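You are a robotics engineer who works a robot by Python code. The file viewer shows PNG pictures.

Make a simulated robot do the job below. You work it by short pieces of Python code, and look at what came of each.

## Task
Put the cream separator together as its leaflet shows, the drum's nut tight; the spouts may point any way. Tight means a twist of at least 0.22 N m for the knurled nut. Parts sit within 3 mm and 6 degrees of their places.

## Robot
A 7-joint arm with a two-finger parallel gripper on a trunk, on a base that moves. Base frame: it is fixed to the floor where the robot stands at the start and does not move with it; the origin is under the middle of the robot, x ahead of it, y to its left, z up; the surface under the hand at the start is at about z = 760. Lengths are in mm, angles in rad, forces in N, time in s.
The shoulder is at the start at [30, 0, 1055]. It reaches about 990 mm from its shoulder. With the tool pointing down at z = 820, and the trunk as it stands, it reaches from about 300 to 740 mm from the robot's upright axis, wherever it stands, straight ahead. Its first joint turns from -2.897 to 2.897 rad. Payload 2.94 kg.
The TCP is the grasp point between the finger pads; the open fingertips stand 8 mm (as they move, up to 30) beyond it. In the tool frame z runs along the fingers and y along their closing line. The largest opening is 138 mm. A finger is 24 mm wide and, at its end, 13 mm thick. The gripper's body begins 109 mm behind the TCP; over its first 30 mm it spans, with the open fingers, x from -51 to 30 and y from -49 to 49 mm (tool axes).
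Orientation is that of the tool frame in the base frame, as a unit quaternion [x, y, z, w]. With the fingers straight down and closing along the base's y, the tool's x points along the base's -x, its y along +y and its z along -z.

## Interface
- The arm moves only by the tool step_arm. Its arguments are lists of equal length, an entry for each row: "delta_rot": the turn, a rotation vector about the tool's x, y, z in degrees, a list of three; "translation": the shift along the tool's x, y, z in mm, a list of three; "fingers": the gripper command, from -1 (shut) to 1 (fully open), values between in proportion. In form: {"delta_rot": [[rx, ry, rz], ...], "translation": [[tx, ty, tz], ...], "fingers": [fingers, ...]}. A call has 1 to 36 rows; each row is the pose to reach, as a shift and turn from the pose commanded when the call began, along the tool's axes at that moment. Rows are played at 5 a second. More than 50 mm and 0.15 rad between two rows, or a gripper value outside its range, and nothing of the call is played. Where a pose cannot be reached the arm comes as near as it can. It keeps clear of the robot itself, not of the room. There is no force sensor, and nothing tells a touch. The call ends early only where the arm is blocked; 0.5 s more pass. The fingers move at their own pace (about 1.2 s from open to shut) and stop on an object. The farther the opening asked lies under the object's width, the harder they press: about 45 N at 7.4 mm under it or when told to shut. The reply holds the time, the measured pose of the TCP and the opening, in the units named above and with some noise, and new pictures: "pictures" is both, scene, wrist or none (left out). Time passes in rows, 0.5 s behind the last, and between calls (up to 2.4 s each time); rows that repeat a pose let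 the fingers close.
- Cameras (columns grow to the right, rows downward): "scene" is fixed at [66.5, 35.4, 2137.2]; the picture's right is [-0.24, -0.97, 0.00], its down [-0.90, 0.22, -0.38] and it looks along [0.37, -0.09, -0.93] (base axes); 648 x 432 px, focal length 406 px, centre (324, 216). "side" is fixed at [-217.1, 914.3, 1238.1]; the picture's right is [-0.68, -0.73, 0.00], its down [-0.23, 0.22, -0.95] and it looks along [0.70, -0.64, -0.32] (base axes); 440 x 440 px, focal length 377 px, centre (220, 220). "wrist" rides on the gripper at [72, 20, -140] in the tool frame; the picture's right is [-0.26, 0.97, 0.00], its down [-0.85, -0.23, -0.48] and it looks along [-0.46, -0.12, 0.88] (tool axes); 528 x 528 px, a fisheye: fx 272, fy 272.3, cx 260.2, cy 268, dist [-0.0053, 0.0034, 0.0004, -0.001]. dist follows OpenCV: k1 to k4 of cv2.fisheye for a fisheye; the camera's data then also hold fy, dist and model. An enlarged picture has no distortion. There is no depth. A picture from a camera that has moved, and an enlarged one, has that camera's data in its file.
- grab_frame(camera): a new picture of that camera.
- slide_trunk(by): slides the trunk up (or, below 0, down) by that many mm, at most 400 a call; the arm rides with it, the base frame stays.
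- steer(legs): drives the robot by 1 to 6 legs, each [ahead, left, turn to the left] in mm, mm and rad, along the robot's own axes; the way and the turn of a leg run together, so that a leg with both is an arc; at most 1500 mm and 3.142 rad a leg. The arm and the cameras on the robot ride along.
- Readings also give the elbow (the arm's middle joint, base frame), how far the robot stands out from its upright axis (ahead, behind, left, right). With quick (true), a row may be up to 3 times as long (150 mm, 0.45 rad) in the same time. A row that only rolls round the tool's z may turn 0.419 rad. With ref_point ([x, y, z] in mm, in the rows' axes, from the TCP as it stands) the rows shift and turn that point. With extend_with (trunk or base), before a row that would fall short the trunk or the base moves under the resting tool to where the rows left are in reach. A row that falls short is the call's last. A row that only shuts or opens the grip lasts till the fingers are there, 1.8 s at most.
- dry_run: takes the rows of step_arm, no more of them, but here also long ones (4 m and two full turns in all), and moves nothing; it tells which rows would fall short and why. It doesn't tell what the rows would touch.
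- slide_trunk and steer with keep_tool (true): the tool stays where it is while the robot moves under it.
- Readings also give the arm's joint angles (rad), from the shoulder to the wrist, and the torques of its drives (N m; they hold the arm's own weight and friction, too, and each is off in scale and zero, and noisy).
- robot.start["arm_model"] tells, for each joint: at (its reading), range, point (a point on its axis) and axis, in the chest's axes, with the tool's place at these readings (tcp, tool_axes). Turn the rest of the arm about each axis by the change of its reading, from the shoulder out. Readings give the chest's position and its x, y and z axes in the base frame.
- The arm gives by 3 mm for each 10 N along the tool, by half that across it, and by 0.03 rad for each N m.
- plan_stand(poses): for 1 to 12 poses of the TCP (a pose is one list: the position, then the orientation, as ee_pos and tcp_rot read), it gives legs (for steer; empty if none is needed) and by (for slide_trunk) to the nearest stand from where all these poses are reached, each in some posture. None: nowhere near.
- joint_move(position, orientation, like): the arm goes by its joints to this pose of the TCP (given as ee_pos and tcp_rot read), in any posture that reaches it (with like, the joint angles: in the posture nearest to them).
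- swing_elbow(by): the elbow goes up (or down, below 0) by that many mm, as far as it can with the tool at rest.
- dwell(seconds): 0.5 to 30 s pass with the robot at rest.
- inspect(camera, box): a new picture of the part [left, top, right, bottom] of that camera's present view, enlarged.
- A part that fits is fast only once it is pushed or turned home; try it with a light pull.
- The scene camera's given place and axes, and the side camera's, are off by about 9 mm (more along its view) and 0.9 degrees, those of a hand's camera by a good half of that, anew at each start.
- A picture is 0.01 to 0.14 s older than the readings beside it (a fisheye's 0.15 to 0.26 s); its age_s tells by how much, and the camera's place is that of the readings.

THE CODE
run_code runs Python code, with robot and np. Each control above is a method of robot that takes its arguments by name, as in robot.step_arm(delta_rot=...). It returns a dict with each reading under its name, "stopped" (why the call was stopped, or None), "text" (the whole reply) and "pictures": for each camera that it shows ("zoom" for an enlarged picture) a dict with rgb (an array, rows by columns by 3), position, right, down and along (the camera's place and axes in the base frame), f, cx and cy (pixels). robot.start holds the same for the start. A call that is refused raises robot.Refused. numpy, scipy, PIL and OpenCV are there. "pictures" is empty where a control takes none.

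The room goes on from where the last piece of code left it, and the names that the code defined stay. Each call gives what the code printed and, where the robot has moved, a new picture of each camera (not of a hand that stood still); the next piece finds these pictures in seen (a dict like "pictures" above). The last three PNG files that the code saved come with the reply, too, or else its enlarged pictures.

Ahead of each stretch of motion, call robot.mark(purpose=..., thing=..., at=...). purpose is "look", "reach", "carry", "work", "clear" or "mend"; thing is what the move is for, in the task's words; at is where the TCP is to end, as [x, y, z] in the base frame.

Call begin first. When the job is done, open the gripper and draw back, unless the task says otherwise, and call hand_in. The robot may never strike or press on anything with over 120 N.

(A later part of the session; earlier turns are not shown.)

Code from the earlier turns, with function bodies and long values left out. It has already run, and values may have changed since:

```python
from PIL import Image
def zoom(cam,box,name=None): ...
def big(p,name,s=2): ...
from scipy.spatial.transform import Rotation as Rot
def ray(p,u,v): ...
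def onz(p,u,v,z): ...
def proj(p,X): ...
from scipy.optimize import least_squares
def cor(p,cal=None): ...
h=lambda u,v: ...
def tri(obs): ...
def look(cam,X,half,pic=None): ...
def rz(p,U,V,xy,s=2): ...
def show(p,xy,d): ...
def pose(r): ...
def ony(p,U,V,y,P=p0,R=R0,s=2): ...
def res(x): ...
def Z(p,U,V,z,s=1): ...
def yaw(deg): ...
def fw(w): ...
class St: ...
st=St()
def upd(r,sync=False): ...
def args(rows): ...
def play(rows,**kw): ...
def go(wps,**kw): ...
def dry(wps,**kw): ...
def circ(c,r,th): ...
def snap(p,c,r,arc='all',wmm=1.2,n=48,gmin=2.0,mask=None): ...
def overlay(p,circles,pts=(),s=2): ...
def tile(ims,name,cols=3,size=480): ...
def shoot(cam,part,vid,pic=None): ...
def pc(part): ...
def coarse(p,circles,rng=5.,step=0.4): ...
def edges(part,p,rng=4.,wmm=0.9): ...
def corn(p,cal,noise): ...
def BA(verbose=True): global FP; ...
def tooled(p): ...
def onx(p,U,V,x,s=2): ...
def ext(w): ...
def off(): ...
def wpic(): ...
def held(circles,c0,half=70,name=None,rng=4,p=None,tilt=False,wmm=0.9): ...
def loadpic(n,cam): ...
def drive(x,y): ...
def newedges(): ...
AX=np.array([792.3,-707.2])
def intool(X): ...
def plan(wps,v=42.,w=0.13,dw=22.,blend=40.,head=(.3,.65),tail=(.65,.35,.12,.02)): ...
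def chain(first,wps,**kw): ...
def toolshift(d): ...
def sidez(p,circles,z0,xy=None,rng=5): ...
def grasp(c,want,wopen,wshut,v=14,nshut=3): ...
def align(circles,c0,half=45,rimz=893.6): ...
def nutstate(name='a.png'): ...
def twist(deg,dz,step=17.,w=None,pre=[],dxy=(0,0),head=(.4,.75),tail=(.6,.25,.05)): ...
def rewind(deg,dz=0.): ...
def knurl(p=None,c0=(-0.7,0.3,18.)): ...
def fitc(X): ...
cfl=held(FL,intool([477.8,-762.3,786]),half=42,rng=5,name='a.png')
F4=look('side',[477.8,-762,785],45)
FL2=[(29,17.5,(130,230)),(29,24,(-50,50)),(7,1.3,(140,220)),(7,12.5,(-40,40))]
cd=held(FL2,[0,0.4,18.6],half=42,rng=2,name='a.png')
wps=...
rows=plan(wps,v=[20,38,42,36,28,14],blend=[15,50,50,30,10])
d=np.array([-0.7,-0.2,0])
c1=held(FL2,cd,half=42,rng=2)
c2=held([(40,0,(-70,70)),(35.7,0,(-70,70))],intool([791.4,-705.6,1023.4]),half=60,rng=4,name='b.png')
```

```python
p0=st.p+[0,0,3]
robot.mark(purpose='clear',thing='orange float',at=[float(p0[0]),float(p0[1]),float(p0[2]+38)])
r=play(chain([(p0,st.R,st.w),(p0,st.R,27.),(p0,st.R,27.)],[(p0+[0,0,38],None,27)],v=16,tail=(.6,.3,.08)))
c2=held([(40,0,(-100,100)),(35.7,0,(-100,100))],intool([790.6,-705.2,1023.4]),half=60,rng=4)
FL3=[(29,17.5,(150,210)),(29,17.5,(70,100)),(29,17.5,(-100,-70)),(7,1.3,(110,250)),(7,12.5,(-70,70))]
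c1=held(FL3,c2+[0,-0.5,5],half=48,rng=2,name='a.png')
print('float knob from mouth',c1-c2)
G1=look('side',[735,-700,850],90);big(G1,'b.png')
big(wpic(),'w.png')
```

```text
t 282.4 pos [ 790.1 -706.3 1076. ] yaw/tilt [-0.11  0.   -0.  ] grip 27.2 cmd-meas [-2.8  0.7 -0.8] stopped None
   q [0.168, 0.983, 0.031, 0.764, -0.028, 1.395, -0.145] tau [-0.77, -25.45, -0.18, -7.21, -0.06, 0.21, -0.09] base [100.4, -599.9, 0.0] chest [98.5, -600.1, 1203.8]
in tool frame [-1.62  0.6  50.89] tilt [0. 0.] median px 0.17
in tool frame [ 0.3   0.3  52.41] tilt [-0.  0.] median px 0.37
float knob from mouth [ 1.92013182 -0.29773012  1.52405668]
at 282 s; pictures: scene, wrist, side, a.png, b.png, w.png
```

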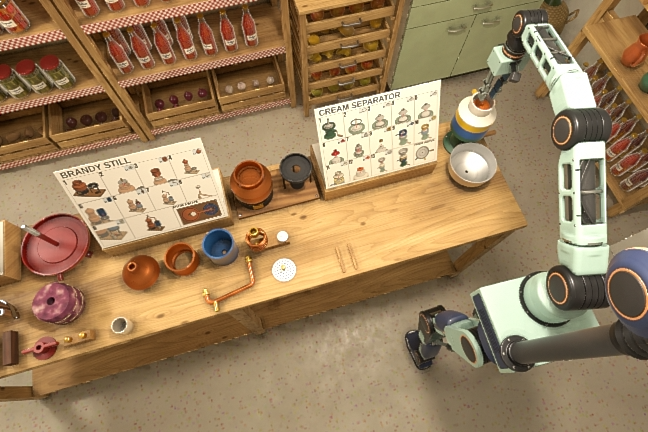

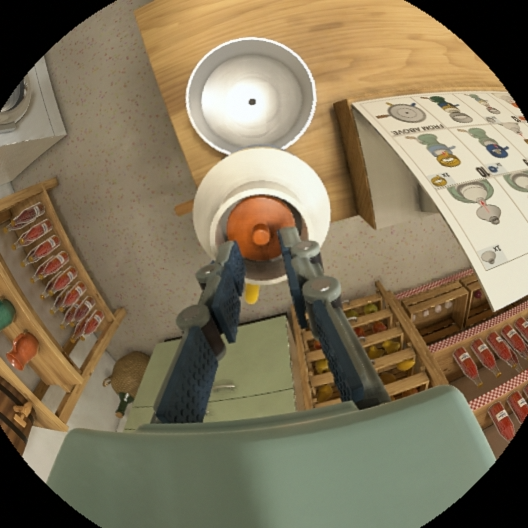

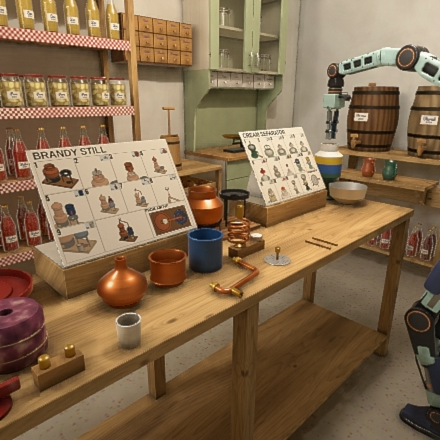

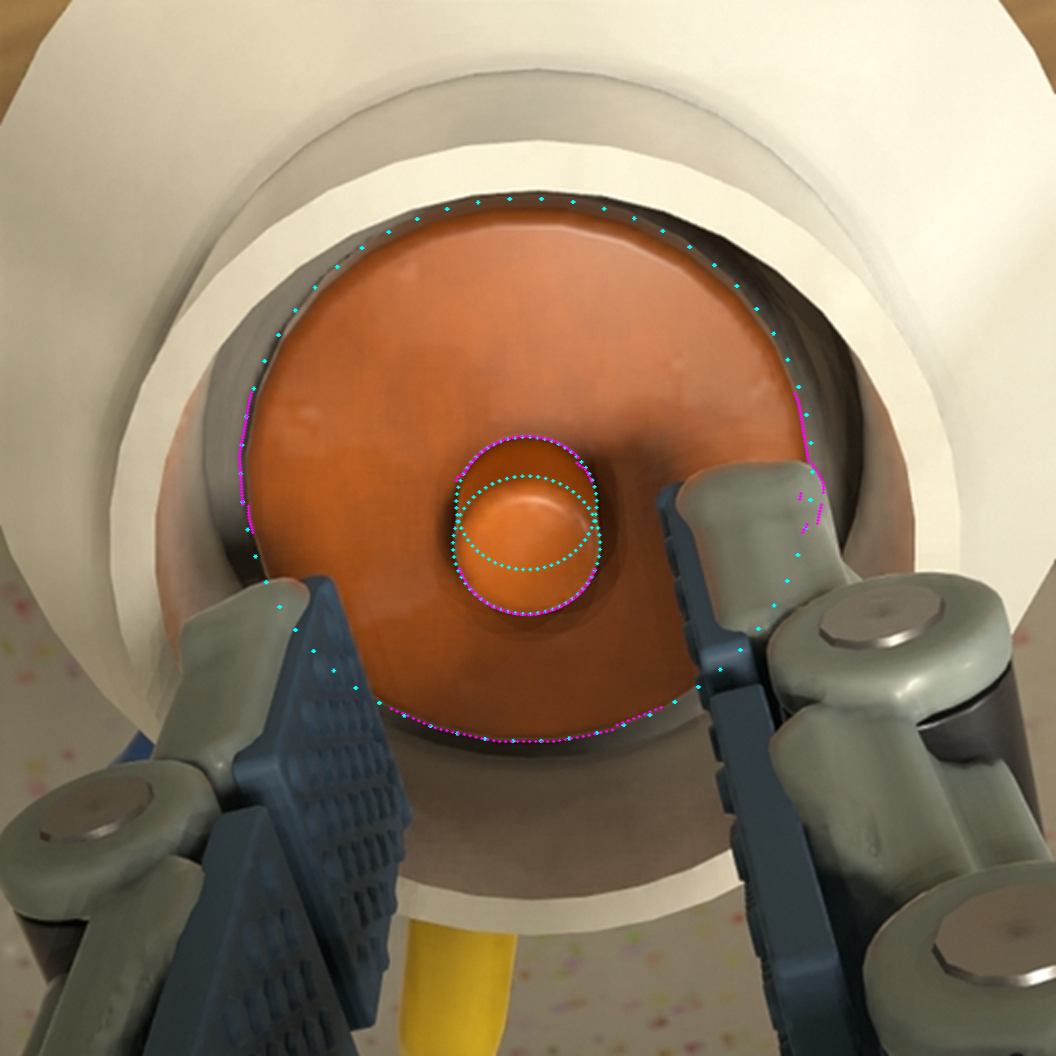

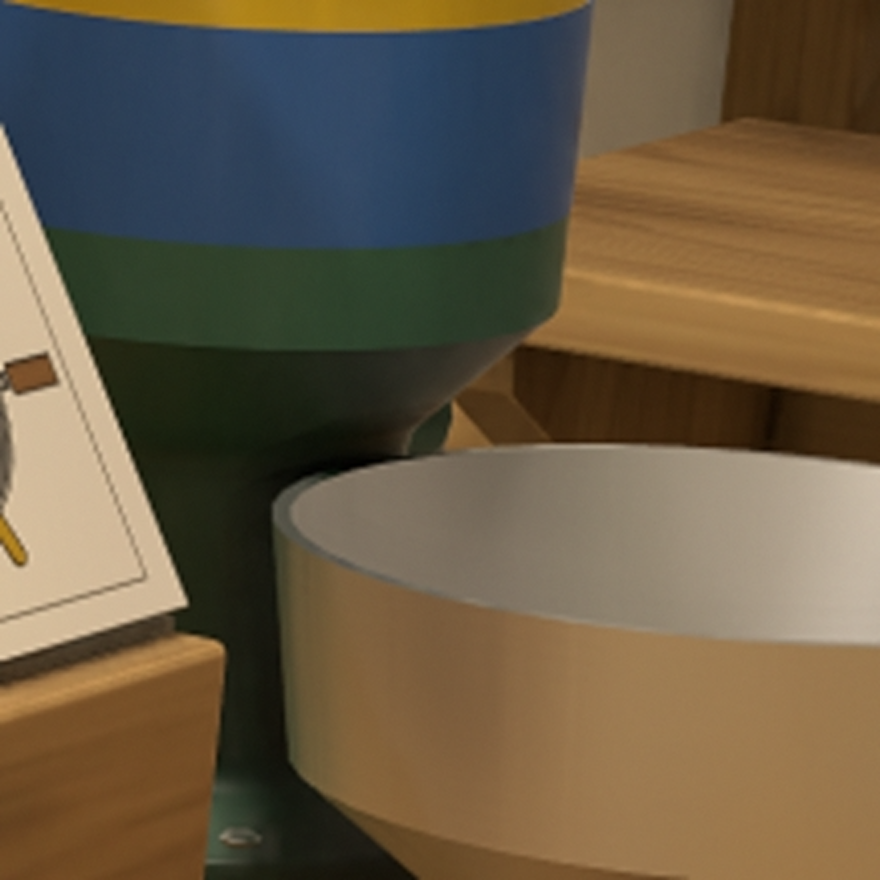

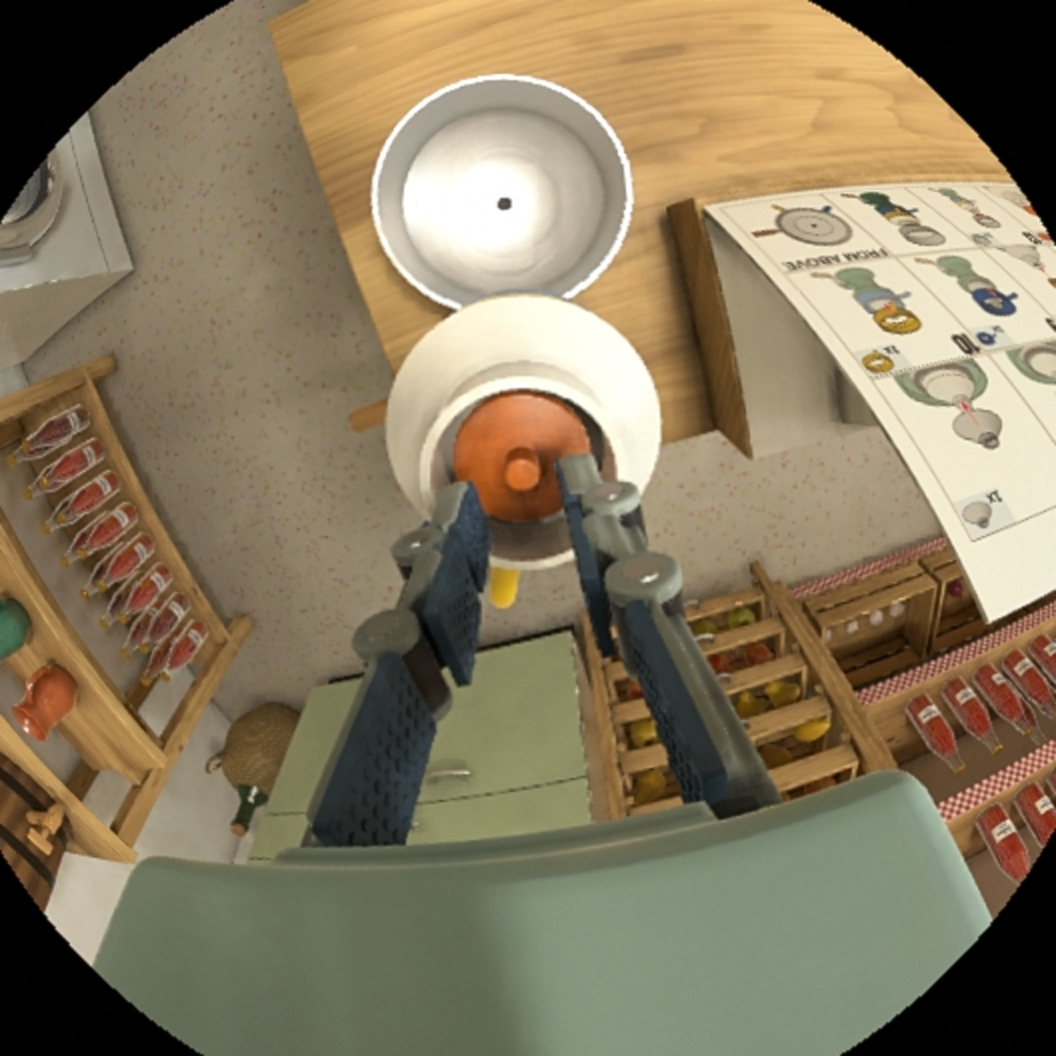

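```python
P,R=pose(st.r)
p=look('wrist',P+R.apply(c1+[0,0,10]),40,wpic())
im=p['rgb'].astype(np.float32)
sat=(im[...,0]-im[...,2])/(im.sum(2)+10)
p2=dict(p);p2['rgb']=np.repeat(np.clip(sat*500,0,255)[...,None],3,2).astype(np.uint8);p2.pop('sm',None)
FL4=[(29,17.5,(150,210)),(29,20,(-95,-70)),(29,20,(70,95)),(29,23,(-60,60))]
c5=held(FL4,c2+[0.5,-0.3,5],p=p2,rng=1,name='a.png',wmm=0.8)
print(c5-c2)
show(G1,AX,{'bandTop':(568,218),'bandBot':(558,314),'cone':(490,368),'coneBot':(413,428),'col':(408,450)})
```

```text
in tool frame [-1.24e+00  4.00e-02  5.61e+01] tilt [0. 0.] median px 0.52
[ 0.38035958 -0.55371925  5.21382094]
{'bandTop': (65.8, 889.5), 'bandBot': (65.9, 870.2), 'cone': (54.1, 858.4), 'coneBot': (40.6, 845.2), 'col': (40.1, 840.6)}
at 282 s; pictures: a.png
```

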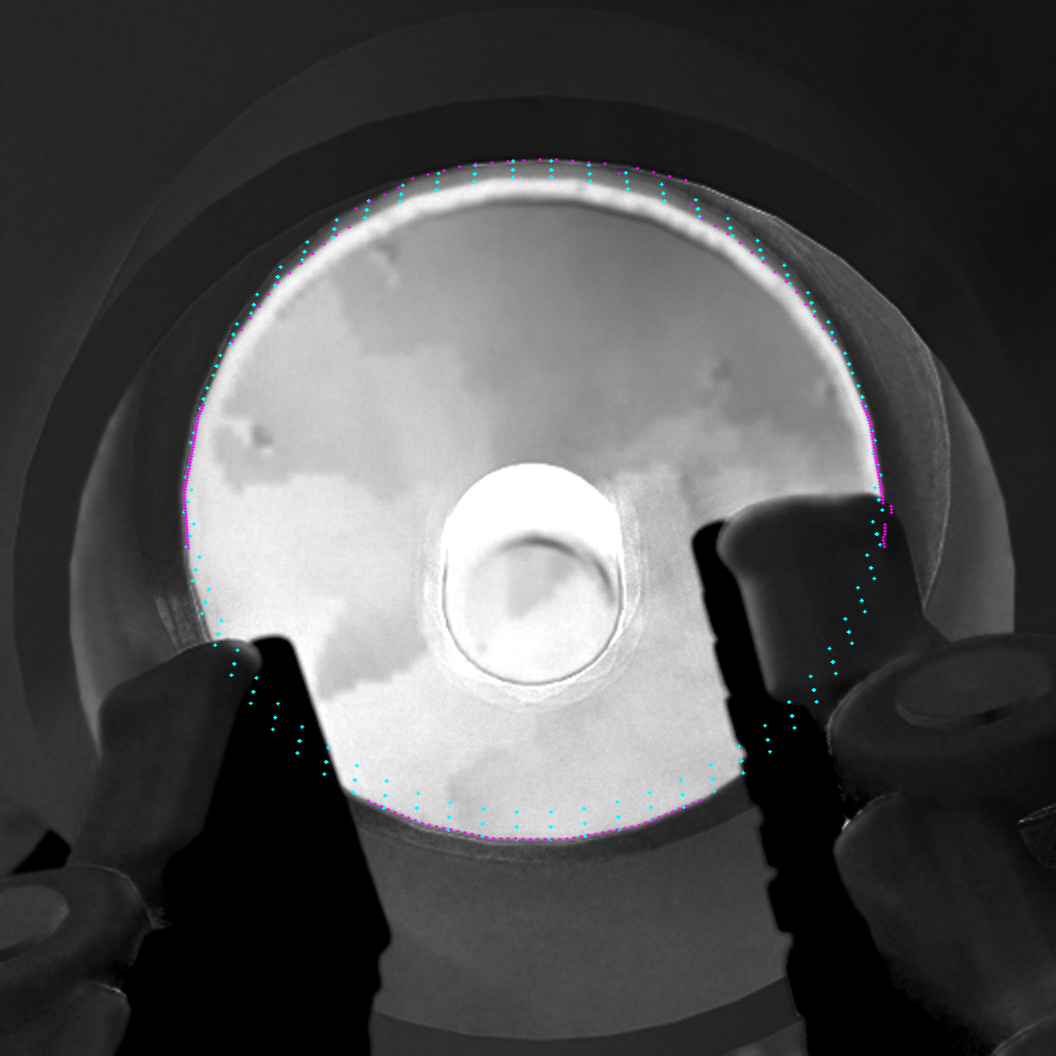

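```python
def heldG(circles,c0,Rp,half=100,name=None,rng=4,p=None,free=True,wmm=0.9,its=4,lookat=None):
    """pose of a round part in the tool frame. Rp: part frame (z up) -> tool frame; circles [(r,depth,arc)]"""
    P,R=pose(st.r);c=np.array(c0,float)
    if p is None: p=look('wrist',P+R.apply(c if lookat is None else lookat),half,wpic())
    def cam(c,Rp):
        q=tooled(p);Ri=Rp.inv()
        q['position']=Ri.apply(np.asarray(q['position'])-c)
        for k in ('right','down','along'): q[k]=Ri.apply(q[k])
        return q
    cs=[(np.array([0,0,-dz]),r,a) for r,dz,a in circles]
    if rng: c=c+Rp.apply(coarse(cam(c,Rp),cs,rng))
    for it in range(its):
        q=cam(c,Rp);qq=cor(q)
        es=[snap(q,cc,r,a,wmm=wmm) for cc,r,a in cs]
        def res(x):
            T=Rot.from_rotvec([x[3],x[4],0])
            return np.concatenate([((proj(qq,x[:3]+T.apply(circ(cc,r,e[:,0])))-e[:,1:3])*e[:,3:5]).sum(1) for (cc,r,a),e in zip(cs,es) if len(e)]+[x[3:]/(.2 if free else 1e-5)])
        s=least_squares(res,np.zeros(5),loss='cauchy',f_scale=0.7,x_scale='jac');x=s.x
        c=c+Rp.apply(x[:3]);Rp=Rp*Rot.from_rotvec([x[3],x[4],0])
    if name: Image.fromarray(overlay(cam(c,Rp),[(cc,r) for cc,r,a in cs],es)).save(name)
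    up=(R*Rp).apply([0,0,1])
    print('in tool',c.round(2),'world',(P+R.apply(c)).round(1),'lean x,y deg',np.degrees(up[:2]).round(2),'median px',np.median(np.abs(s.fun)).round(2))
    return c,Rp
PSI=50;rh=np.array([-np.sin(np.radians(PSI)),np.cos(np.radians(PSI)),0])
RB=yaw(PSI)*Rot.from_euler('x',9,degrees=True)
print(RB.apply([0,1,0]),RB.apply([0,0,1]),rh)
CB=np.array([659.3,-684.4,845.7])
TG=CB+83.4*rh-RB.apply([0,0.4,-8]);TH=TG-RB.apply([0,0,52]);print(TG,TH)
wps=[([690,-670,1070],yaw(16)*Rot.from_euler('x',3,degrees=True),30),(TH-RB.apply([0,0,75]),RB,32),(TH,RB,32)]
kw=dict(v=[36,40,24],blend=[45,30],head=(.4,.75))
rows=plan(wps,**kw)
d=robot.dry_run(**args(rows));print(len(rows),d['text'])
CS=np.array([788.8,-705.6,1101.5]);TS=CS+83.4*rh-RB.apply([0,0.4,-8])
test=chain(rows,[(TG,),(TG+[-40,6,28],),(TG+[-45,6,280],),(TS+[0,0,25],),(TS,)],v=100,w=.3)
print(robot.dry_run(**args(test[8:]))['text'])
```

```text
[-0.75661316  0.63487383 -0.15643447] [ 0.11983575 -0.10055414 -0.98768834] [-0.76604444  0.64278761  0.        ]
[ 596.67322473 -631.84989597  837.86106706] [ 590.44176559 -626.62108091  889.22086077]
15 every row is in reach
every row is in reach
at 282 s; pictures: scene, wrist, side
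```

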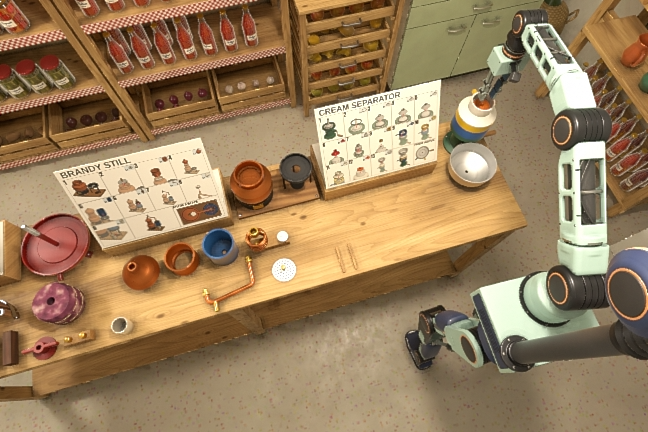

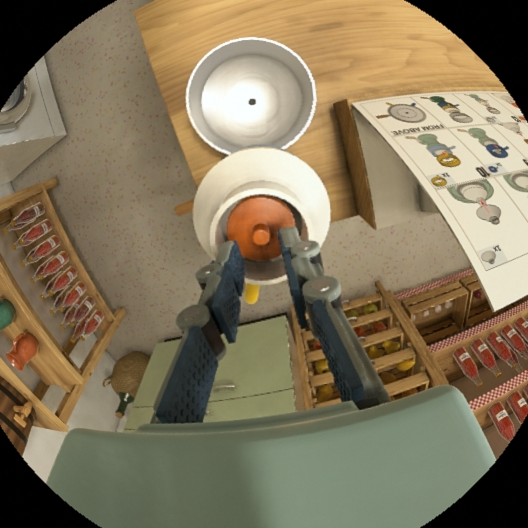

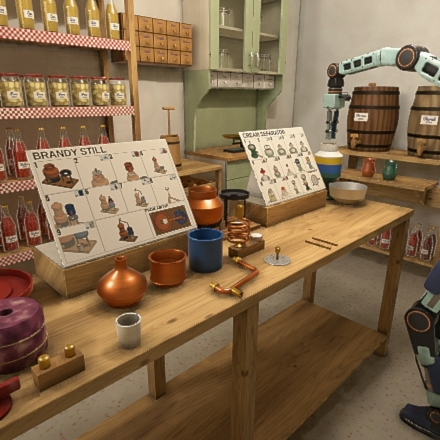

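```python
robot.mark(purpose='reach',thing='steel bowl',at=[float(x) for x in TG])
r=play(rows)
P,R=pose(st.r)
BW2=[(85.5,0,'all'),(82.2,0,'all')]
cb,Rp=heldG(BW2,intool([661,-684.4,845.7]),R.inv(),half=105,rng=5,name='a.png')
big(wpic(),'w.png')
big(look('side',[630,-660,850],100),'b.png')
```

```text
t 285.7 pos [ 591.8 -627.1  887.5] yaw/tilt [49.75 -6.76 -5.85] grip 31.8 cmd-meas [-1.4  0.5  1.7] stopped None
   q [0.031, 0.684, 0.042, 2.026, -0.396, 0.335, -0.506] tau [-0.38, -17.47, -0.4, -3.28, -0.28, -0.1, -0.02] base [100.4, -599.9, 0.0] chest [98.7, -600.1, 1203.8]
in tool [  2.3  -80.69  54.41] world [ 657.9 -685.5  846.3] lean x,y deg [ 1.59 -0.35] median px 0.66
at 286 s; pictures: scene, wrist, side, a.png, w.png, b.png
```

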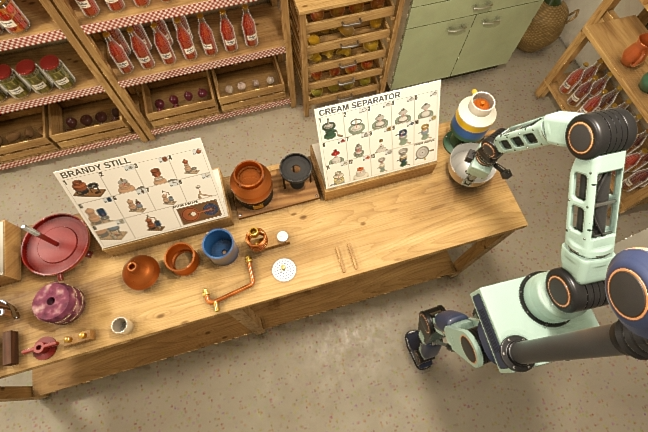

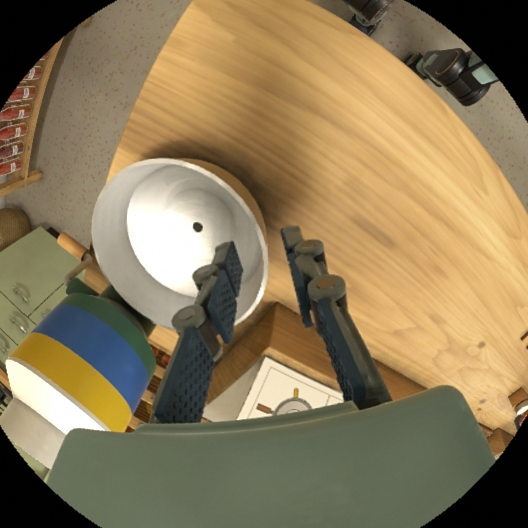

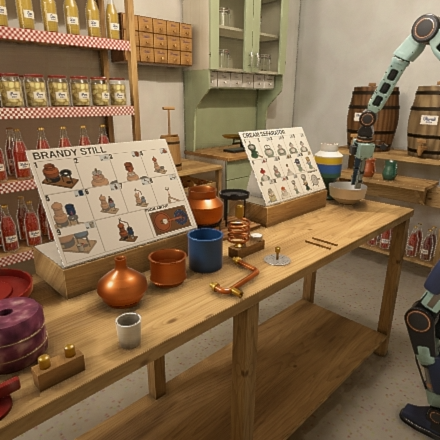

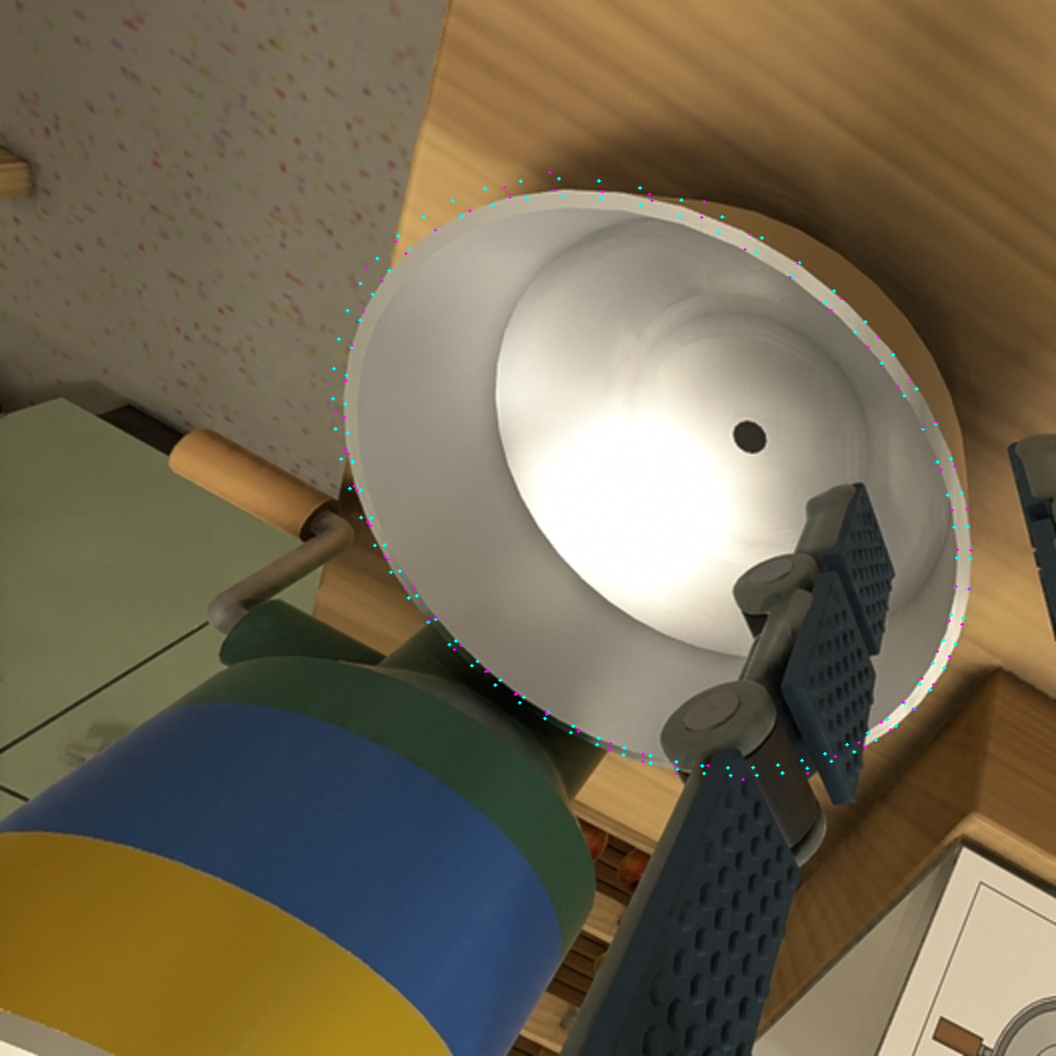

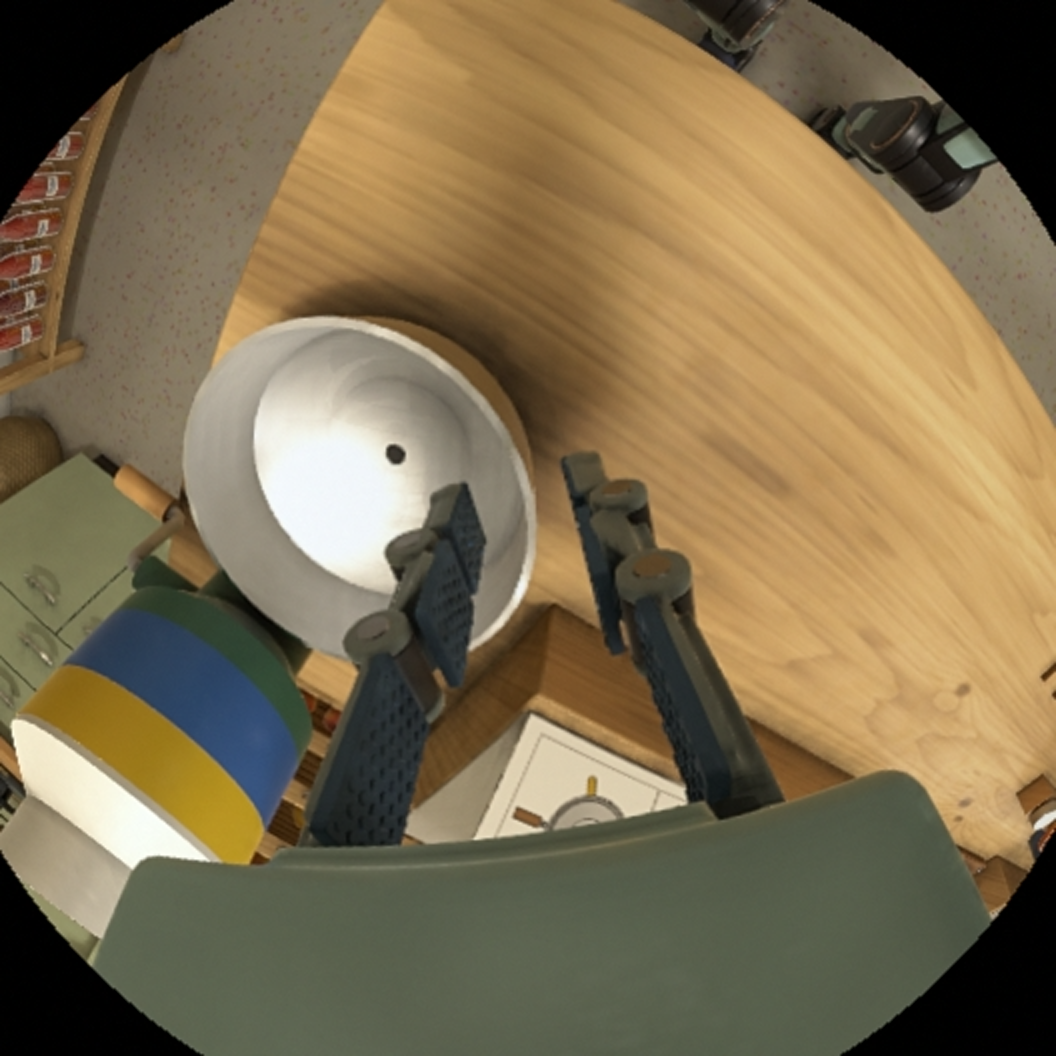

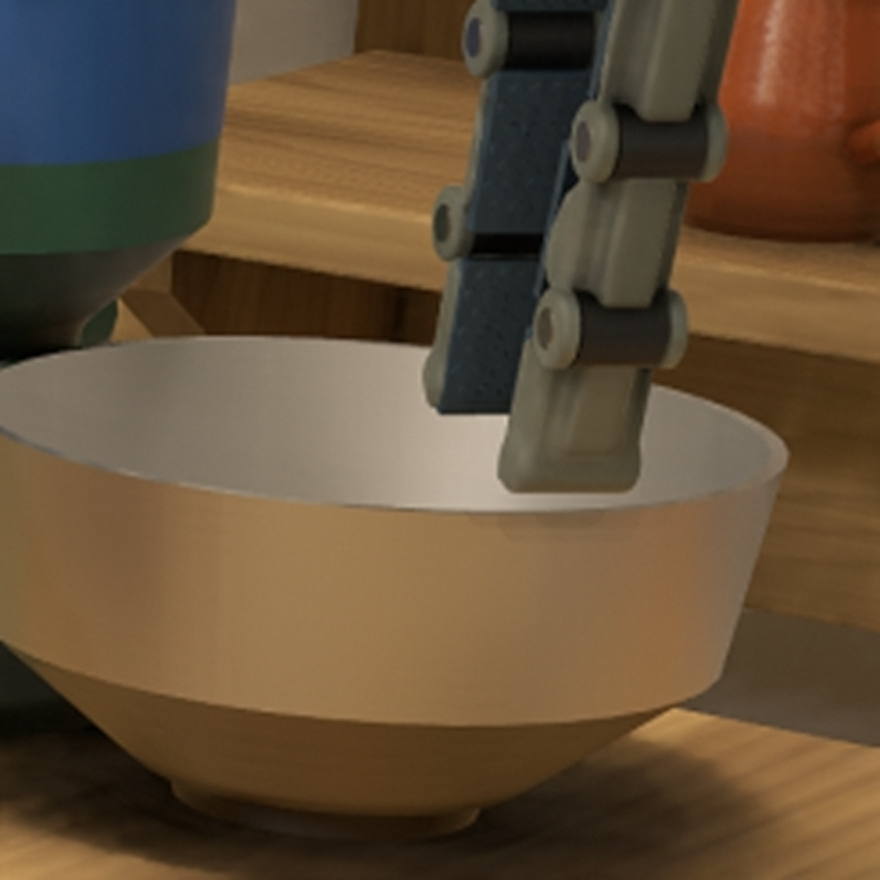

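```python
P,R=pose(st.r)
pB=look('wrist',[661,-684.4,845.7],105,wpic())
def camin(p,c,Rp):
    q=tooled(p);Ri=Rp.inv();q['position']=Ri.apply(np.asarray(q['position'])-c)
    for k in ('right','down','along'): q[k]=Ri.apply(q[k])
    return q
big(pB,'b.png')
c0=intool([660.2,-684.6,844.2])
cb,Rp=heldG(BW2,c0,R.inv(),p=pB,rng=0,free=False,wmm=0.8,name='a.png',its=5)
cb2,Rp2=heldG(BW2,cb,R.inv(),p=pB,rng=0,free=True,wmm=0.7,its=3)
```

```text
in tool [ -0.42 -81.46  58.75] world [ 660.7 -684.3  842.1] lean x,y deg [0. 0.] median px 0.3
in tool [ -0.41 -81.4   58.54] world [ 660.6 -684.3  842.3] lean x,y deg [ 0.18 -0.  ] median px 0.3
at 286 s; pictures: b.png, a.png
```

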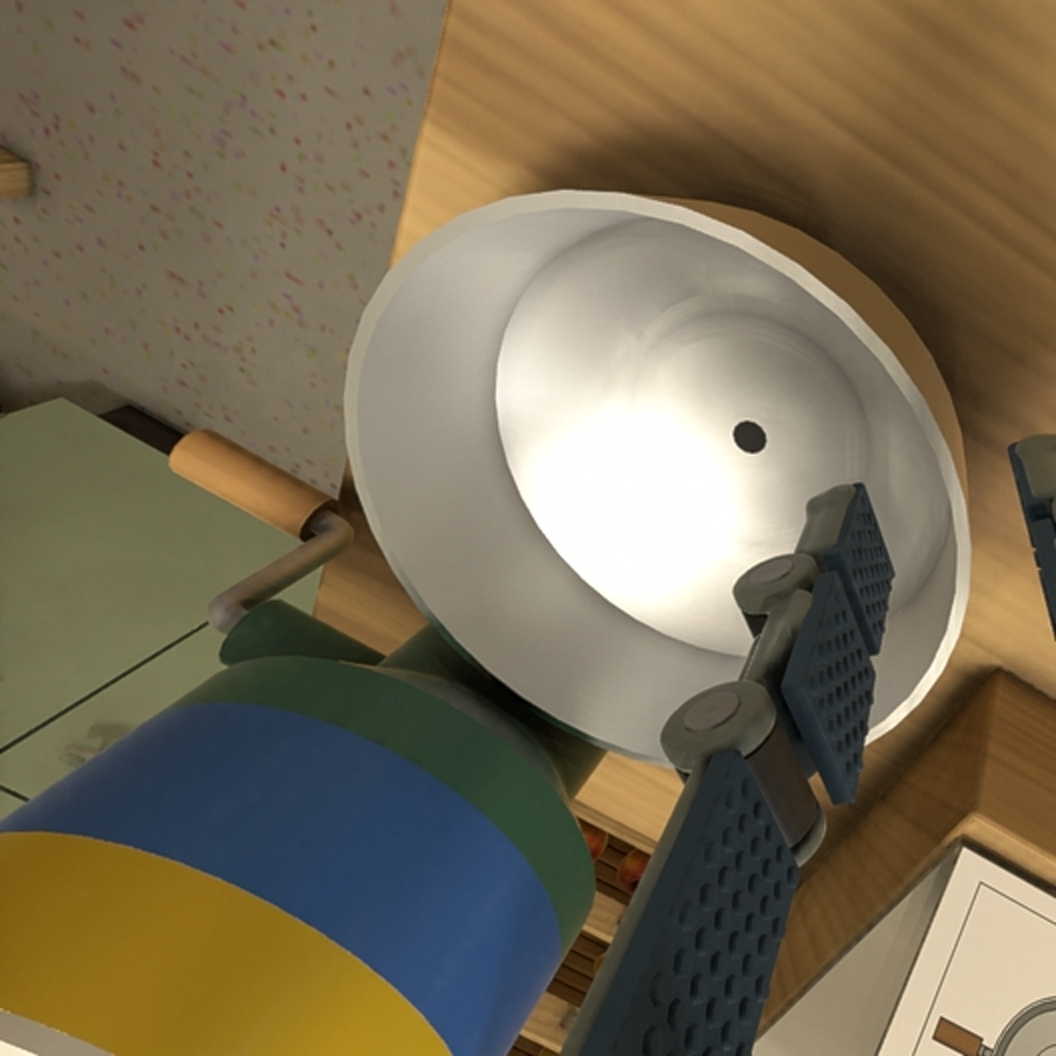

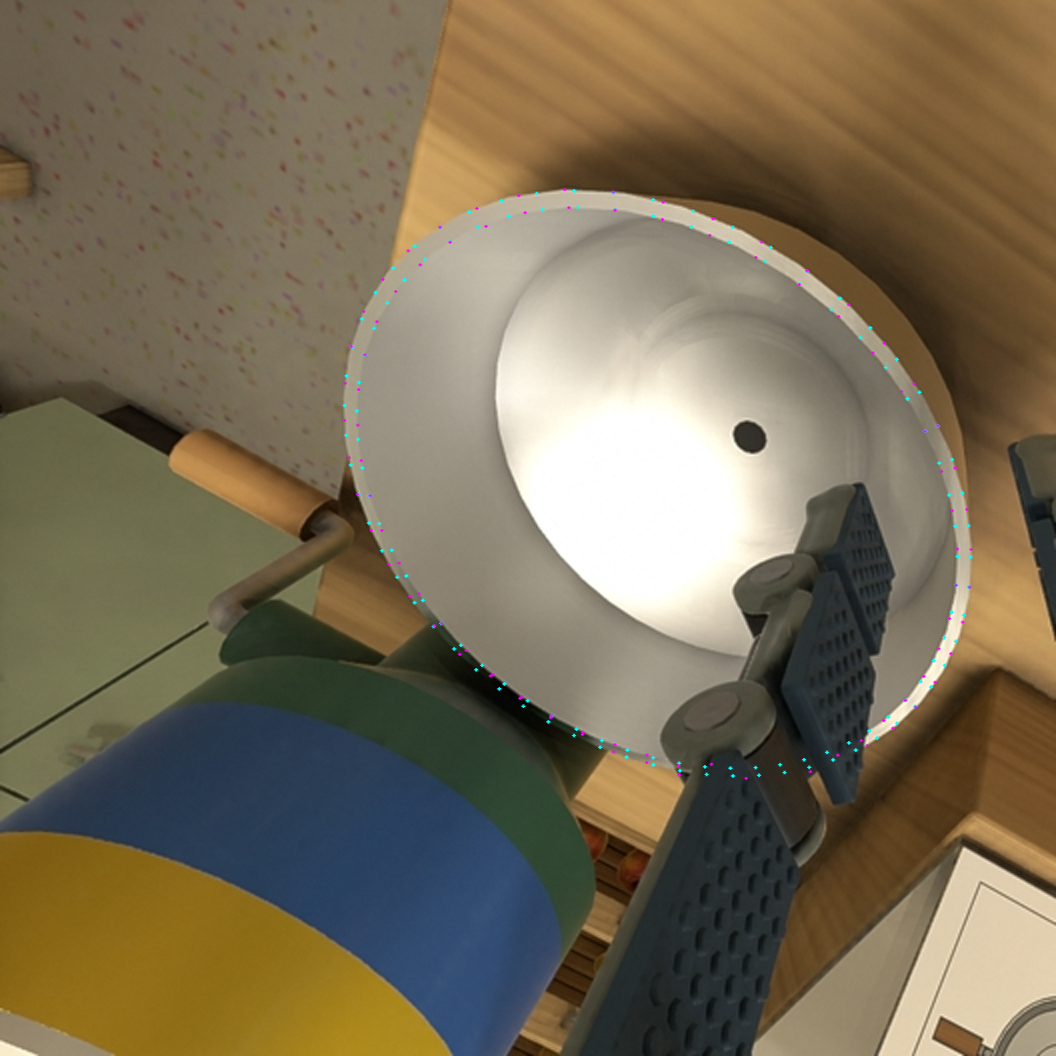

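```python
qq=cor(camin(pB,cb,Rp))
# drain hole and inner knee in the bowl's frame
g=pB['rgb'].astype(float).sum(2);m=np.zeros_like(g,bool);m[200:240,355:395]=True;vv,uu=np.nonzero(m&(g<280));hu,hv=uu.mean()+.5,vv.mean()+.5
s=least_squares(lambda x:proj(qq,[0,0,-x[0]])-[hu,hv],[75.]);print('hole depth',s.x,s.fun)
kp=np.array([(496,390),(520,490),(600,595),(690,647),(540,268),(600,229)])/2
def kres(x):
    X=np.array([onz(qq,u,v,-x[1]) for u,v in kp]);return np.hypot(X[:,0],X[:,1])-x[0]
s=least_squares(kres,[75,48]);print('knee',s.x,s.fun.round(2));KN=s.x
pin=cb+R.inv().apply(83.4*rh);print(pin)
pg=toolshift(pin-[0,0.4,-8])
rows=plan([(pg,None,20)],v=14,tail=(.6,.25,.05))
r=play(rows)
P,R=pose(st.r)
cb,Rp=heldG(BW2[:1]+[(82.2,0,(-130,130))],cb-(pin-[0,0.4,-8]),R.inv(),half=105,rng=1.5,free=False,wmm=0.8,name='a.png',its=5)
print('pinch point',cb+R.inv().apply(83.4*rh))
big(look('wrist',P+R.apply([0,0,0]),35,wpic()),'b.png')
```

```text
hole depth [73.56276699] [0.06434684 0.06108363]
knee [74.66458468 47.44091945] [-0.38 -0.89  0.07  0.94  0.36 -0.1 ]
[-0.54555946  0.92742301 45.79331012]
t 287.4 pos [ 598.3 -631.   834.6] yaw/tilt [49.75 -6.76 -5.85] grip 19.5 cmd-meas [-1.5 -0.3  1.4] stopped None
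   q [0.005, 0.826, -0.002, 1.97, -0.417, 0.246, -0.482] tau [-0.69, -18.72, -0.44, -3.07, -0.21, -0.05, -0.05] base [100.4, -599.9, 0.0] chest [98.6, -600.1, 1203.8]
in tool [  0.91 -82.18   4.18] world [ 660.5 -684.2  843.2] lean x,y deg [0. 0.] median px 0.26
pinch point [ 0.78695766  0.20751576 -8.76866286]
at 287 s; pictures: scene, wrist, side, a.png, b.png
```

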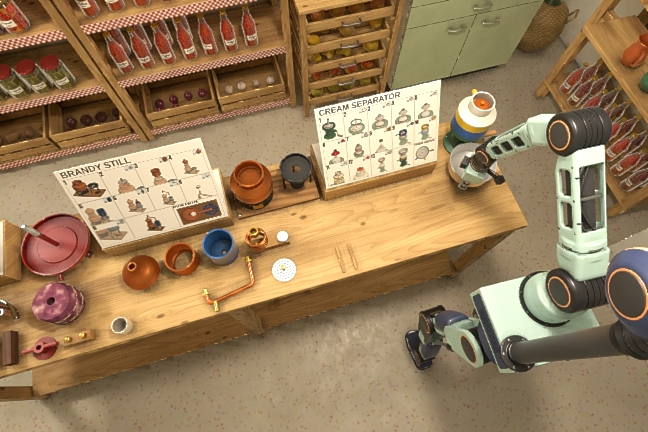

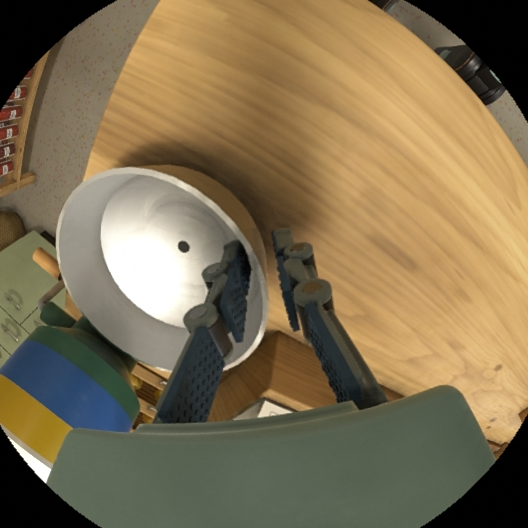

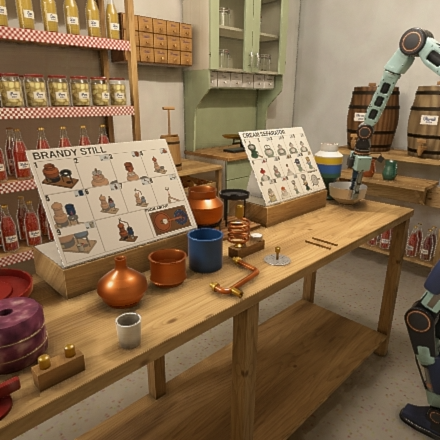

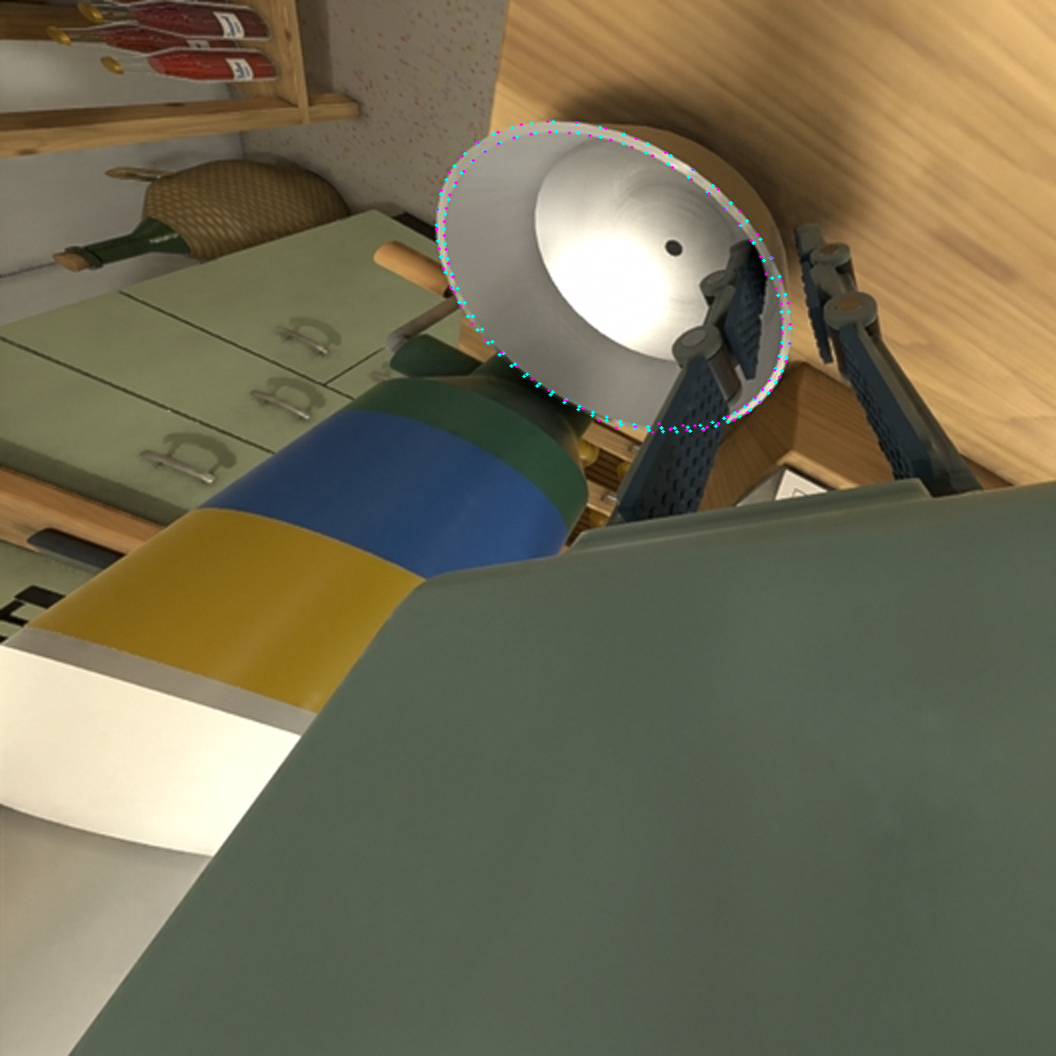

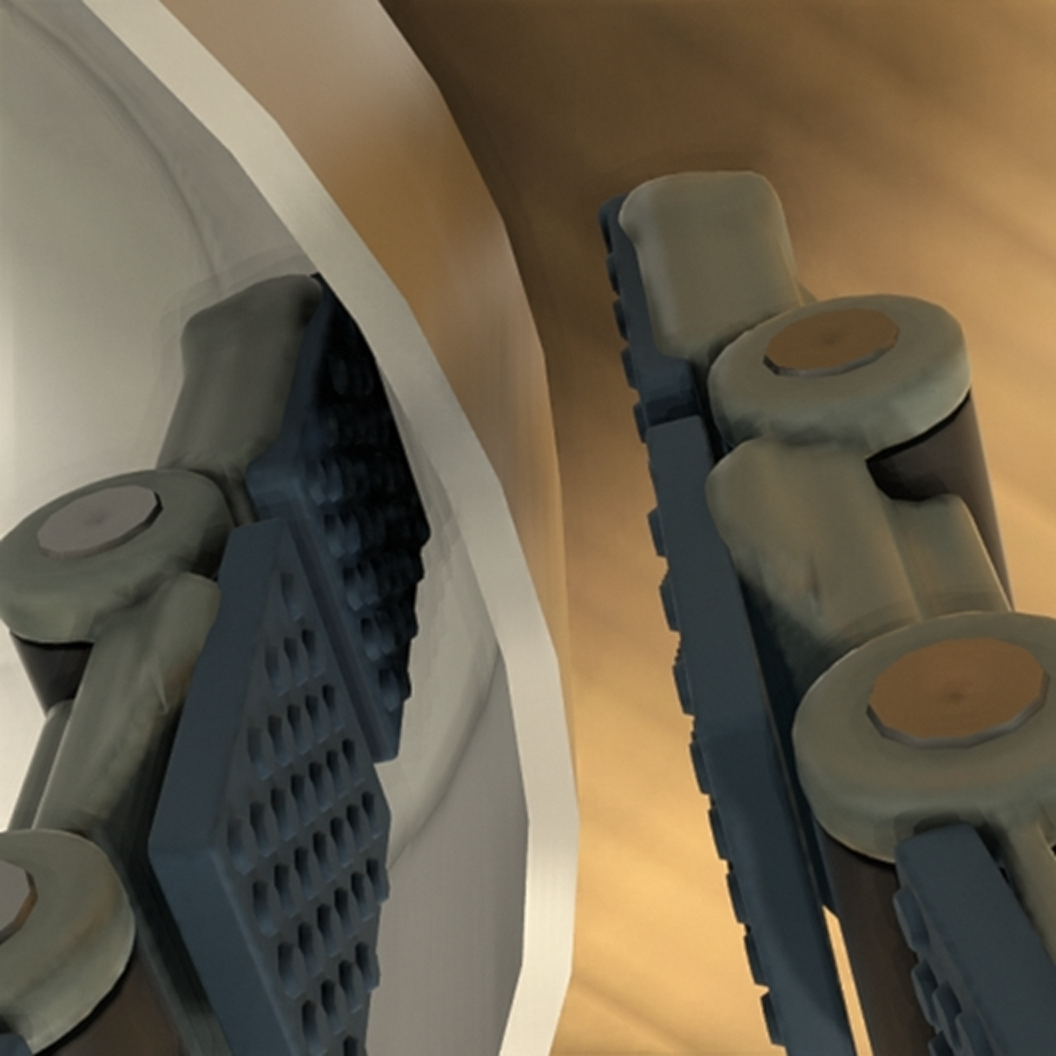

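```python
r=play([(st.p,st.R,9.),(st.p,st.R,0.),(st.p,st.R,0.)])
def bowlpic():
    p=zoom('wrist',[45,155,280,390]);p['cam']='wrist';return p
BW3=[(85.5,0,(-150,-45)),(85.5,0,(10,180)),(82.2,0,(-150,-45)),(82.2,0,(10,140))]
pB=bowlpic()
P,R=pose(st.r)
cb,Rp=heldG(BW2,cb,R.inv(),p=pB,rng=0,free=True,wmm=0.9,name='a.png',its=5)
big(look('side',[660,-685,810],100),'b.png')
```

```text
t 288.8 pos [ 598.4 -632.2  836.2] yaw/tilt [49.61 -6.6  -5.8 ] grip 1.5 cmd-meas [-1.6  0.9 -0.2] stopped None
   q [0.007, 0.827, -0.002, 1.97, -0.417, 0.246, -0.482] tau [-0.79, -18.63, -0.48, -2.82, -0.21, -0.07, -0.04] base [100.4, -599.9, 0.0] chest [98.6, -600.2, 1203.8]
in tool [ -0.59 -81.09   3.31] world [ 660.5 -683.6  845.3] lean x,y deg [0.25 0.01] median px 0.32
at 289 s; pictures: scene, wrist, side, a.png, b.png
```

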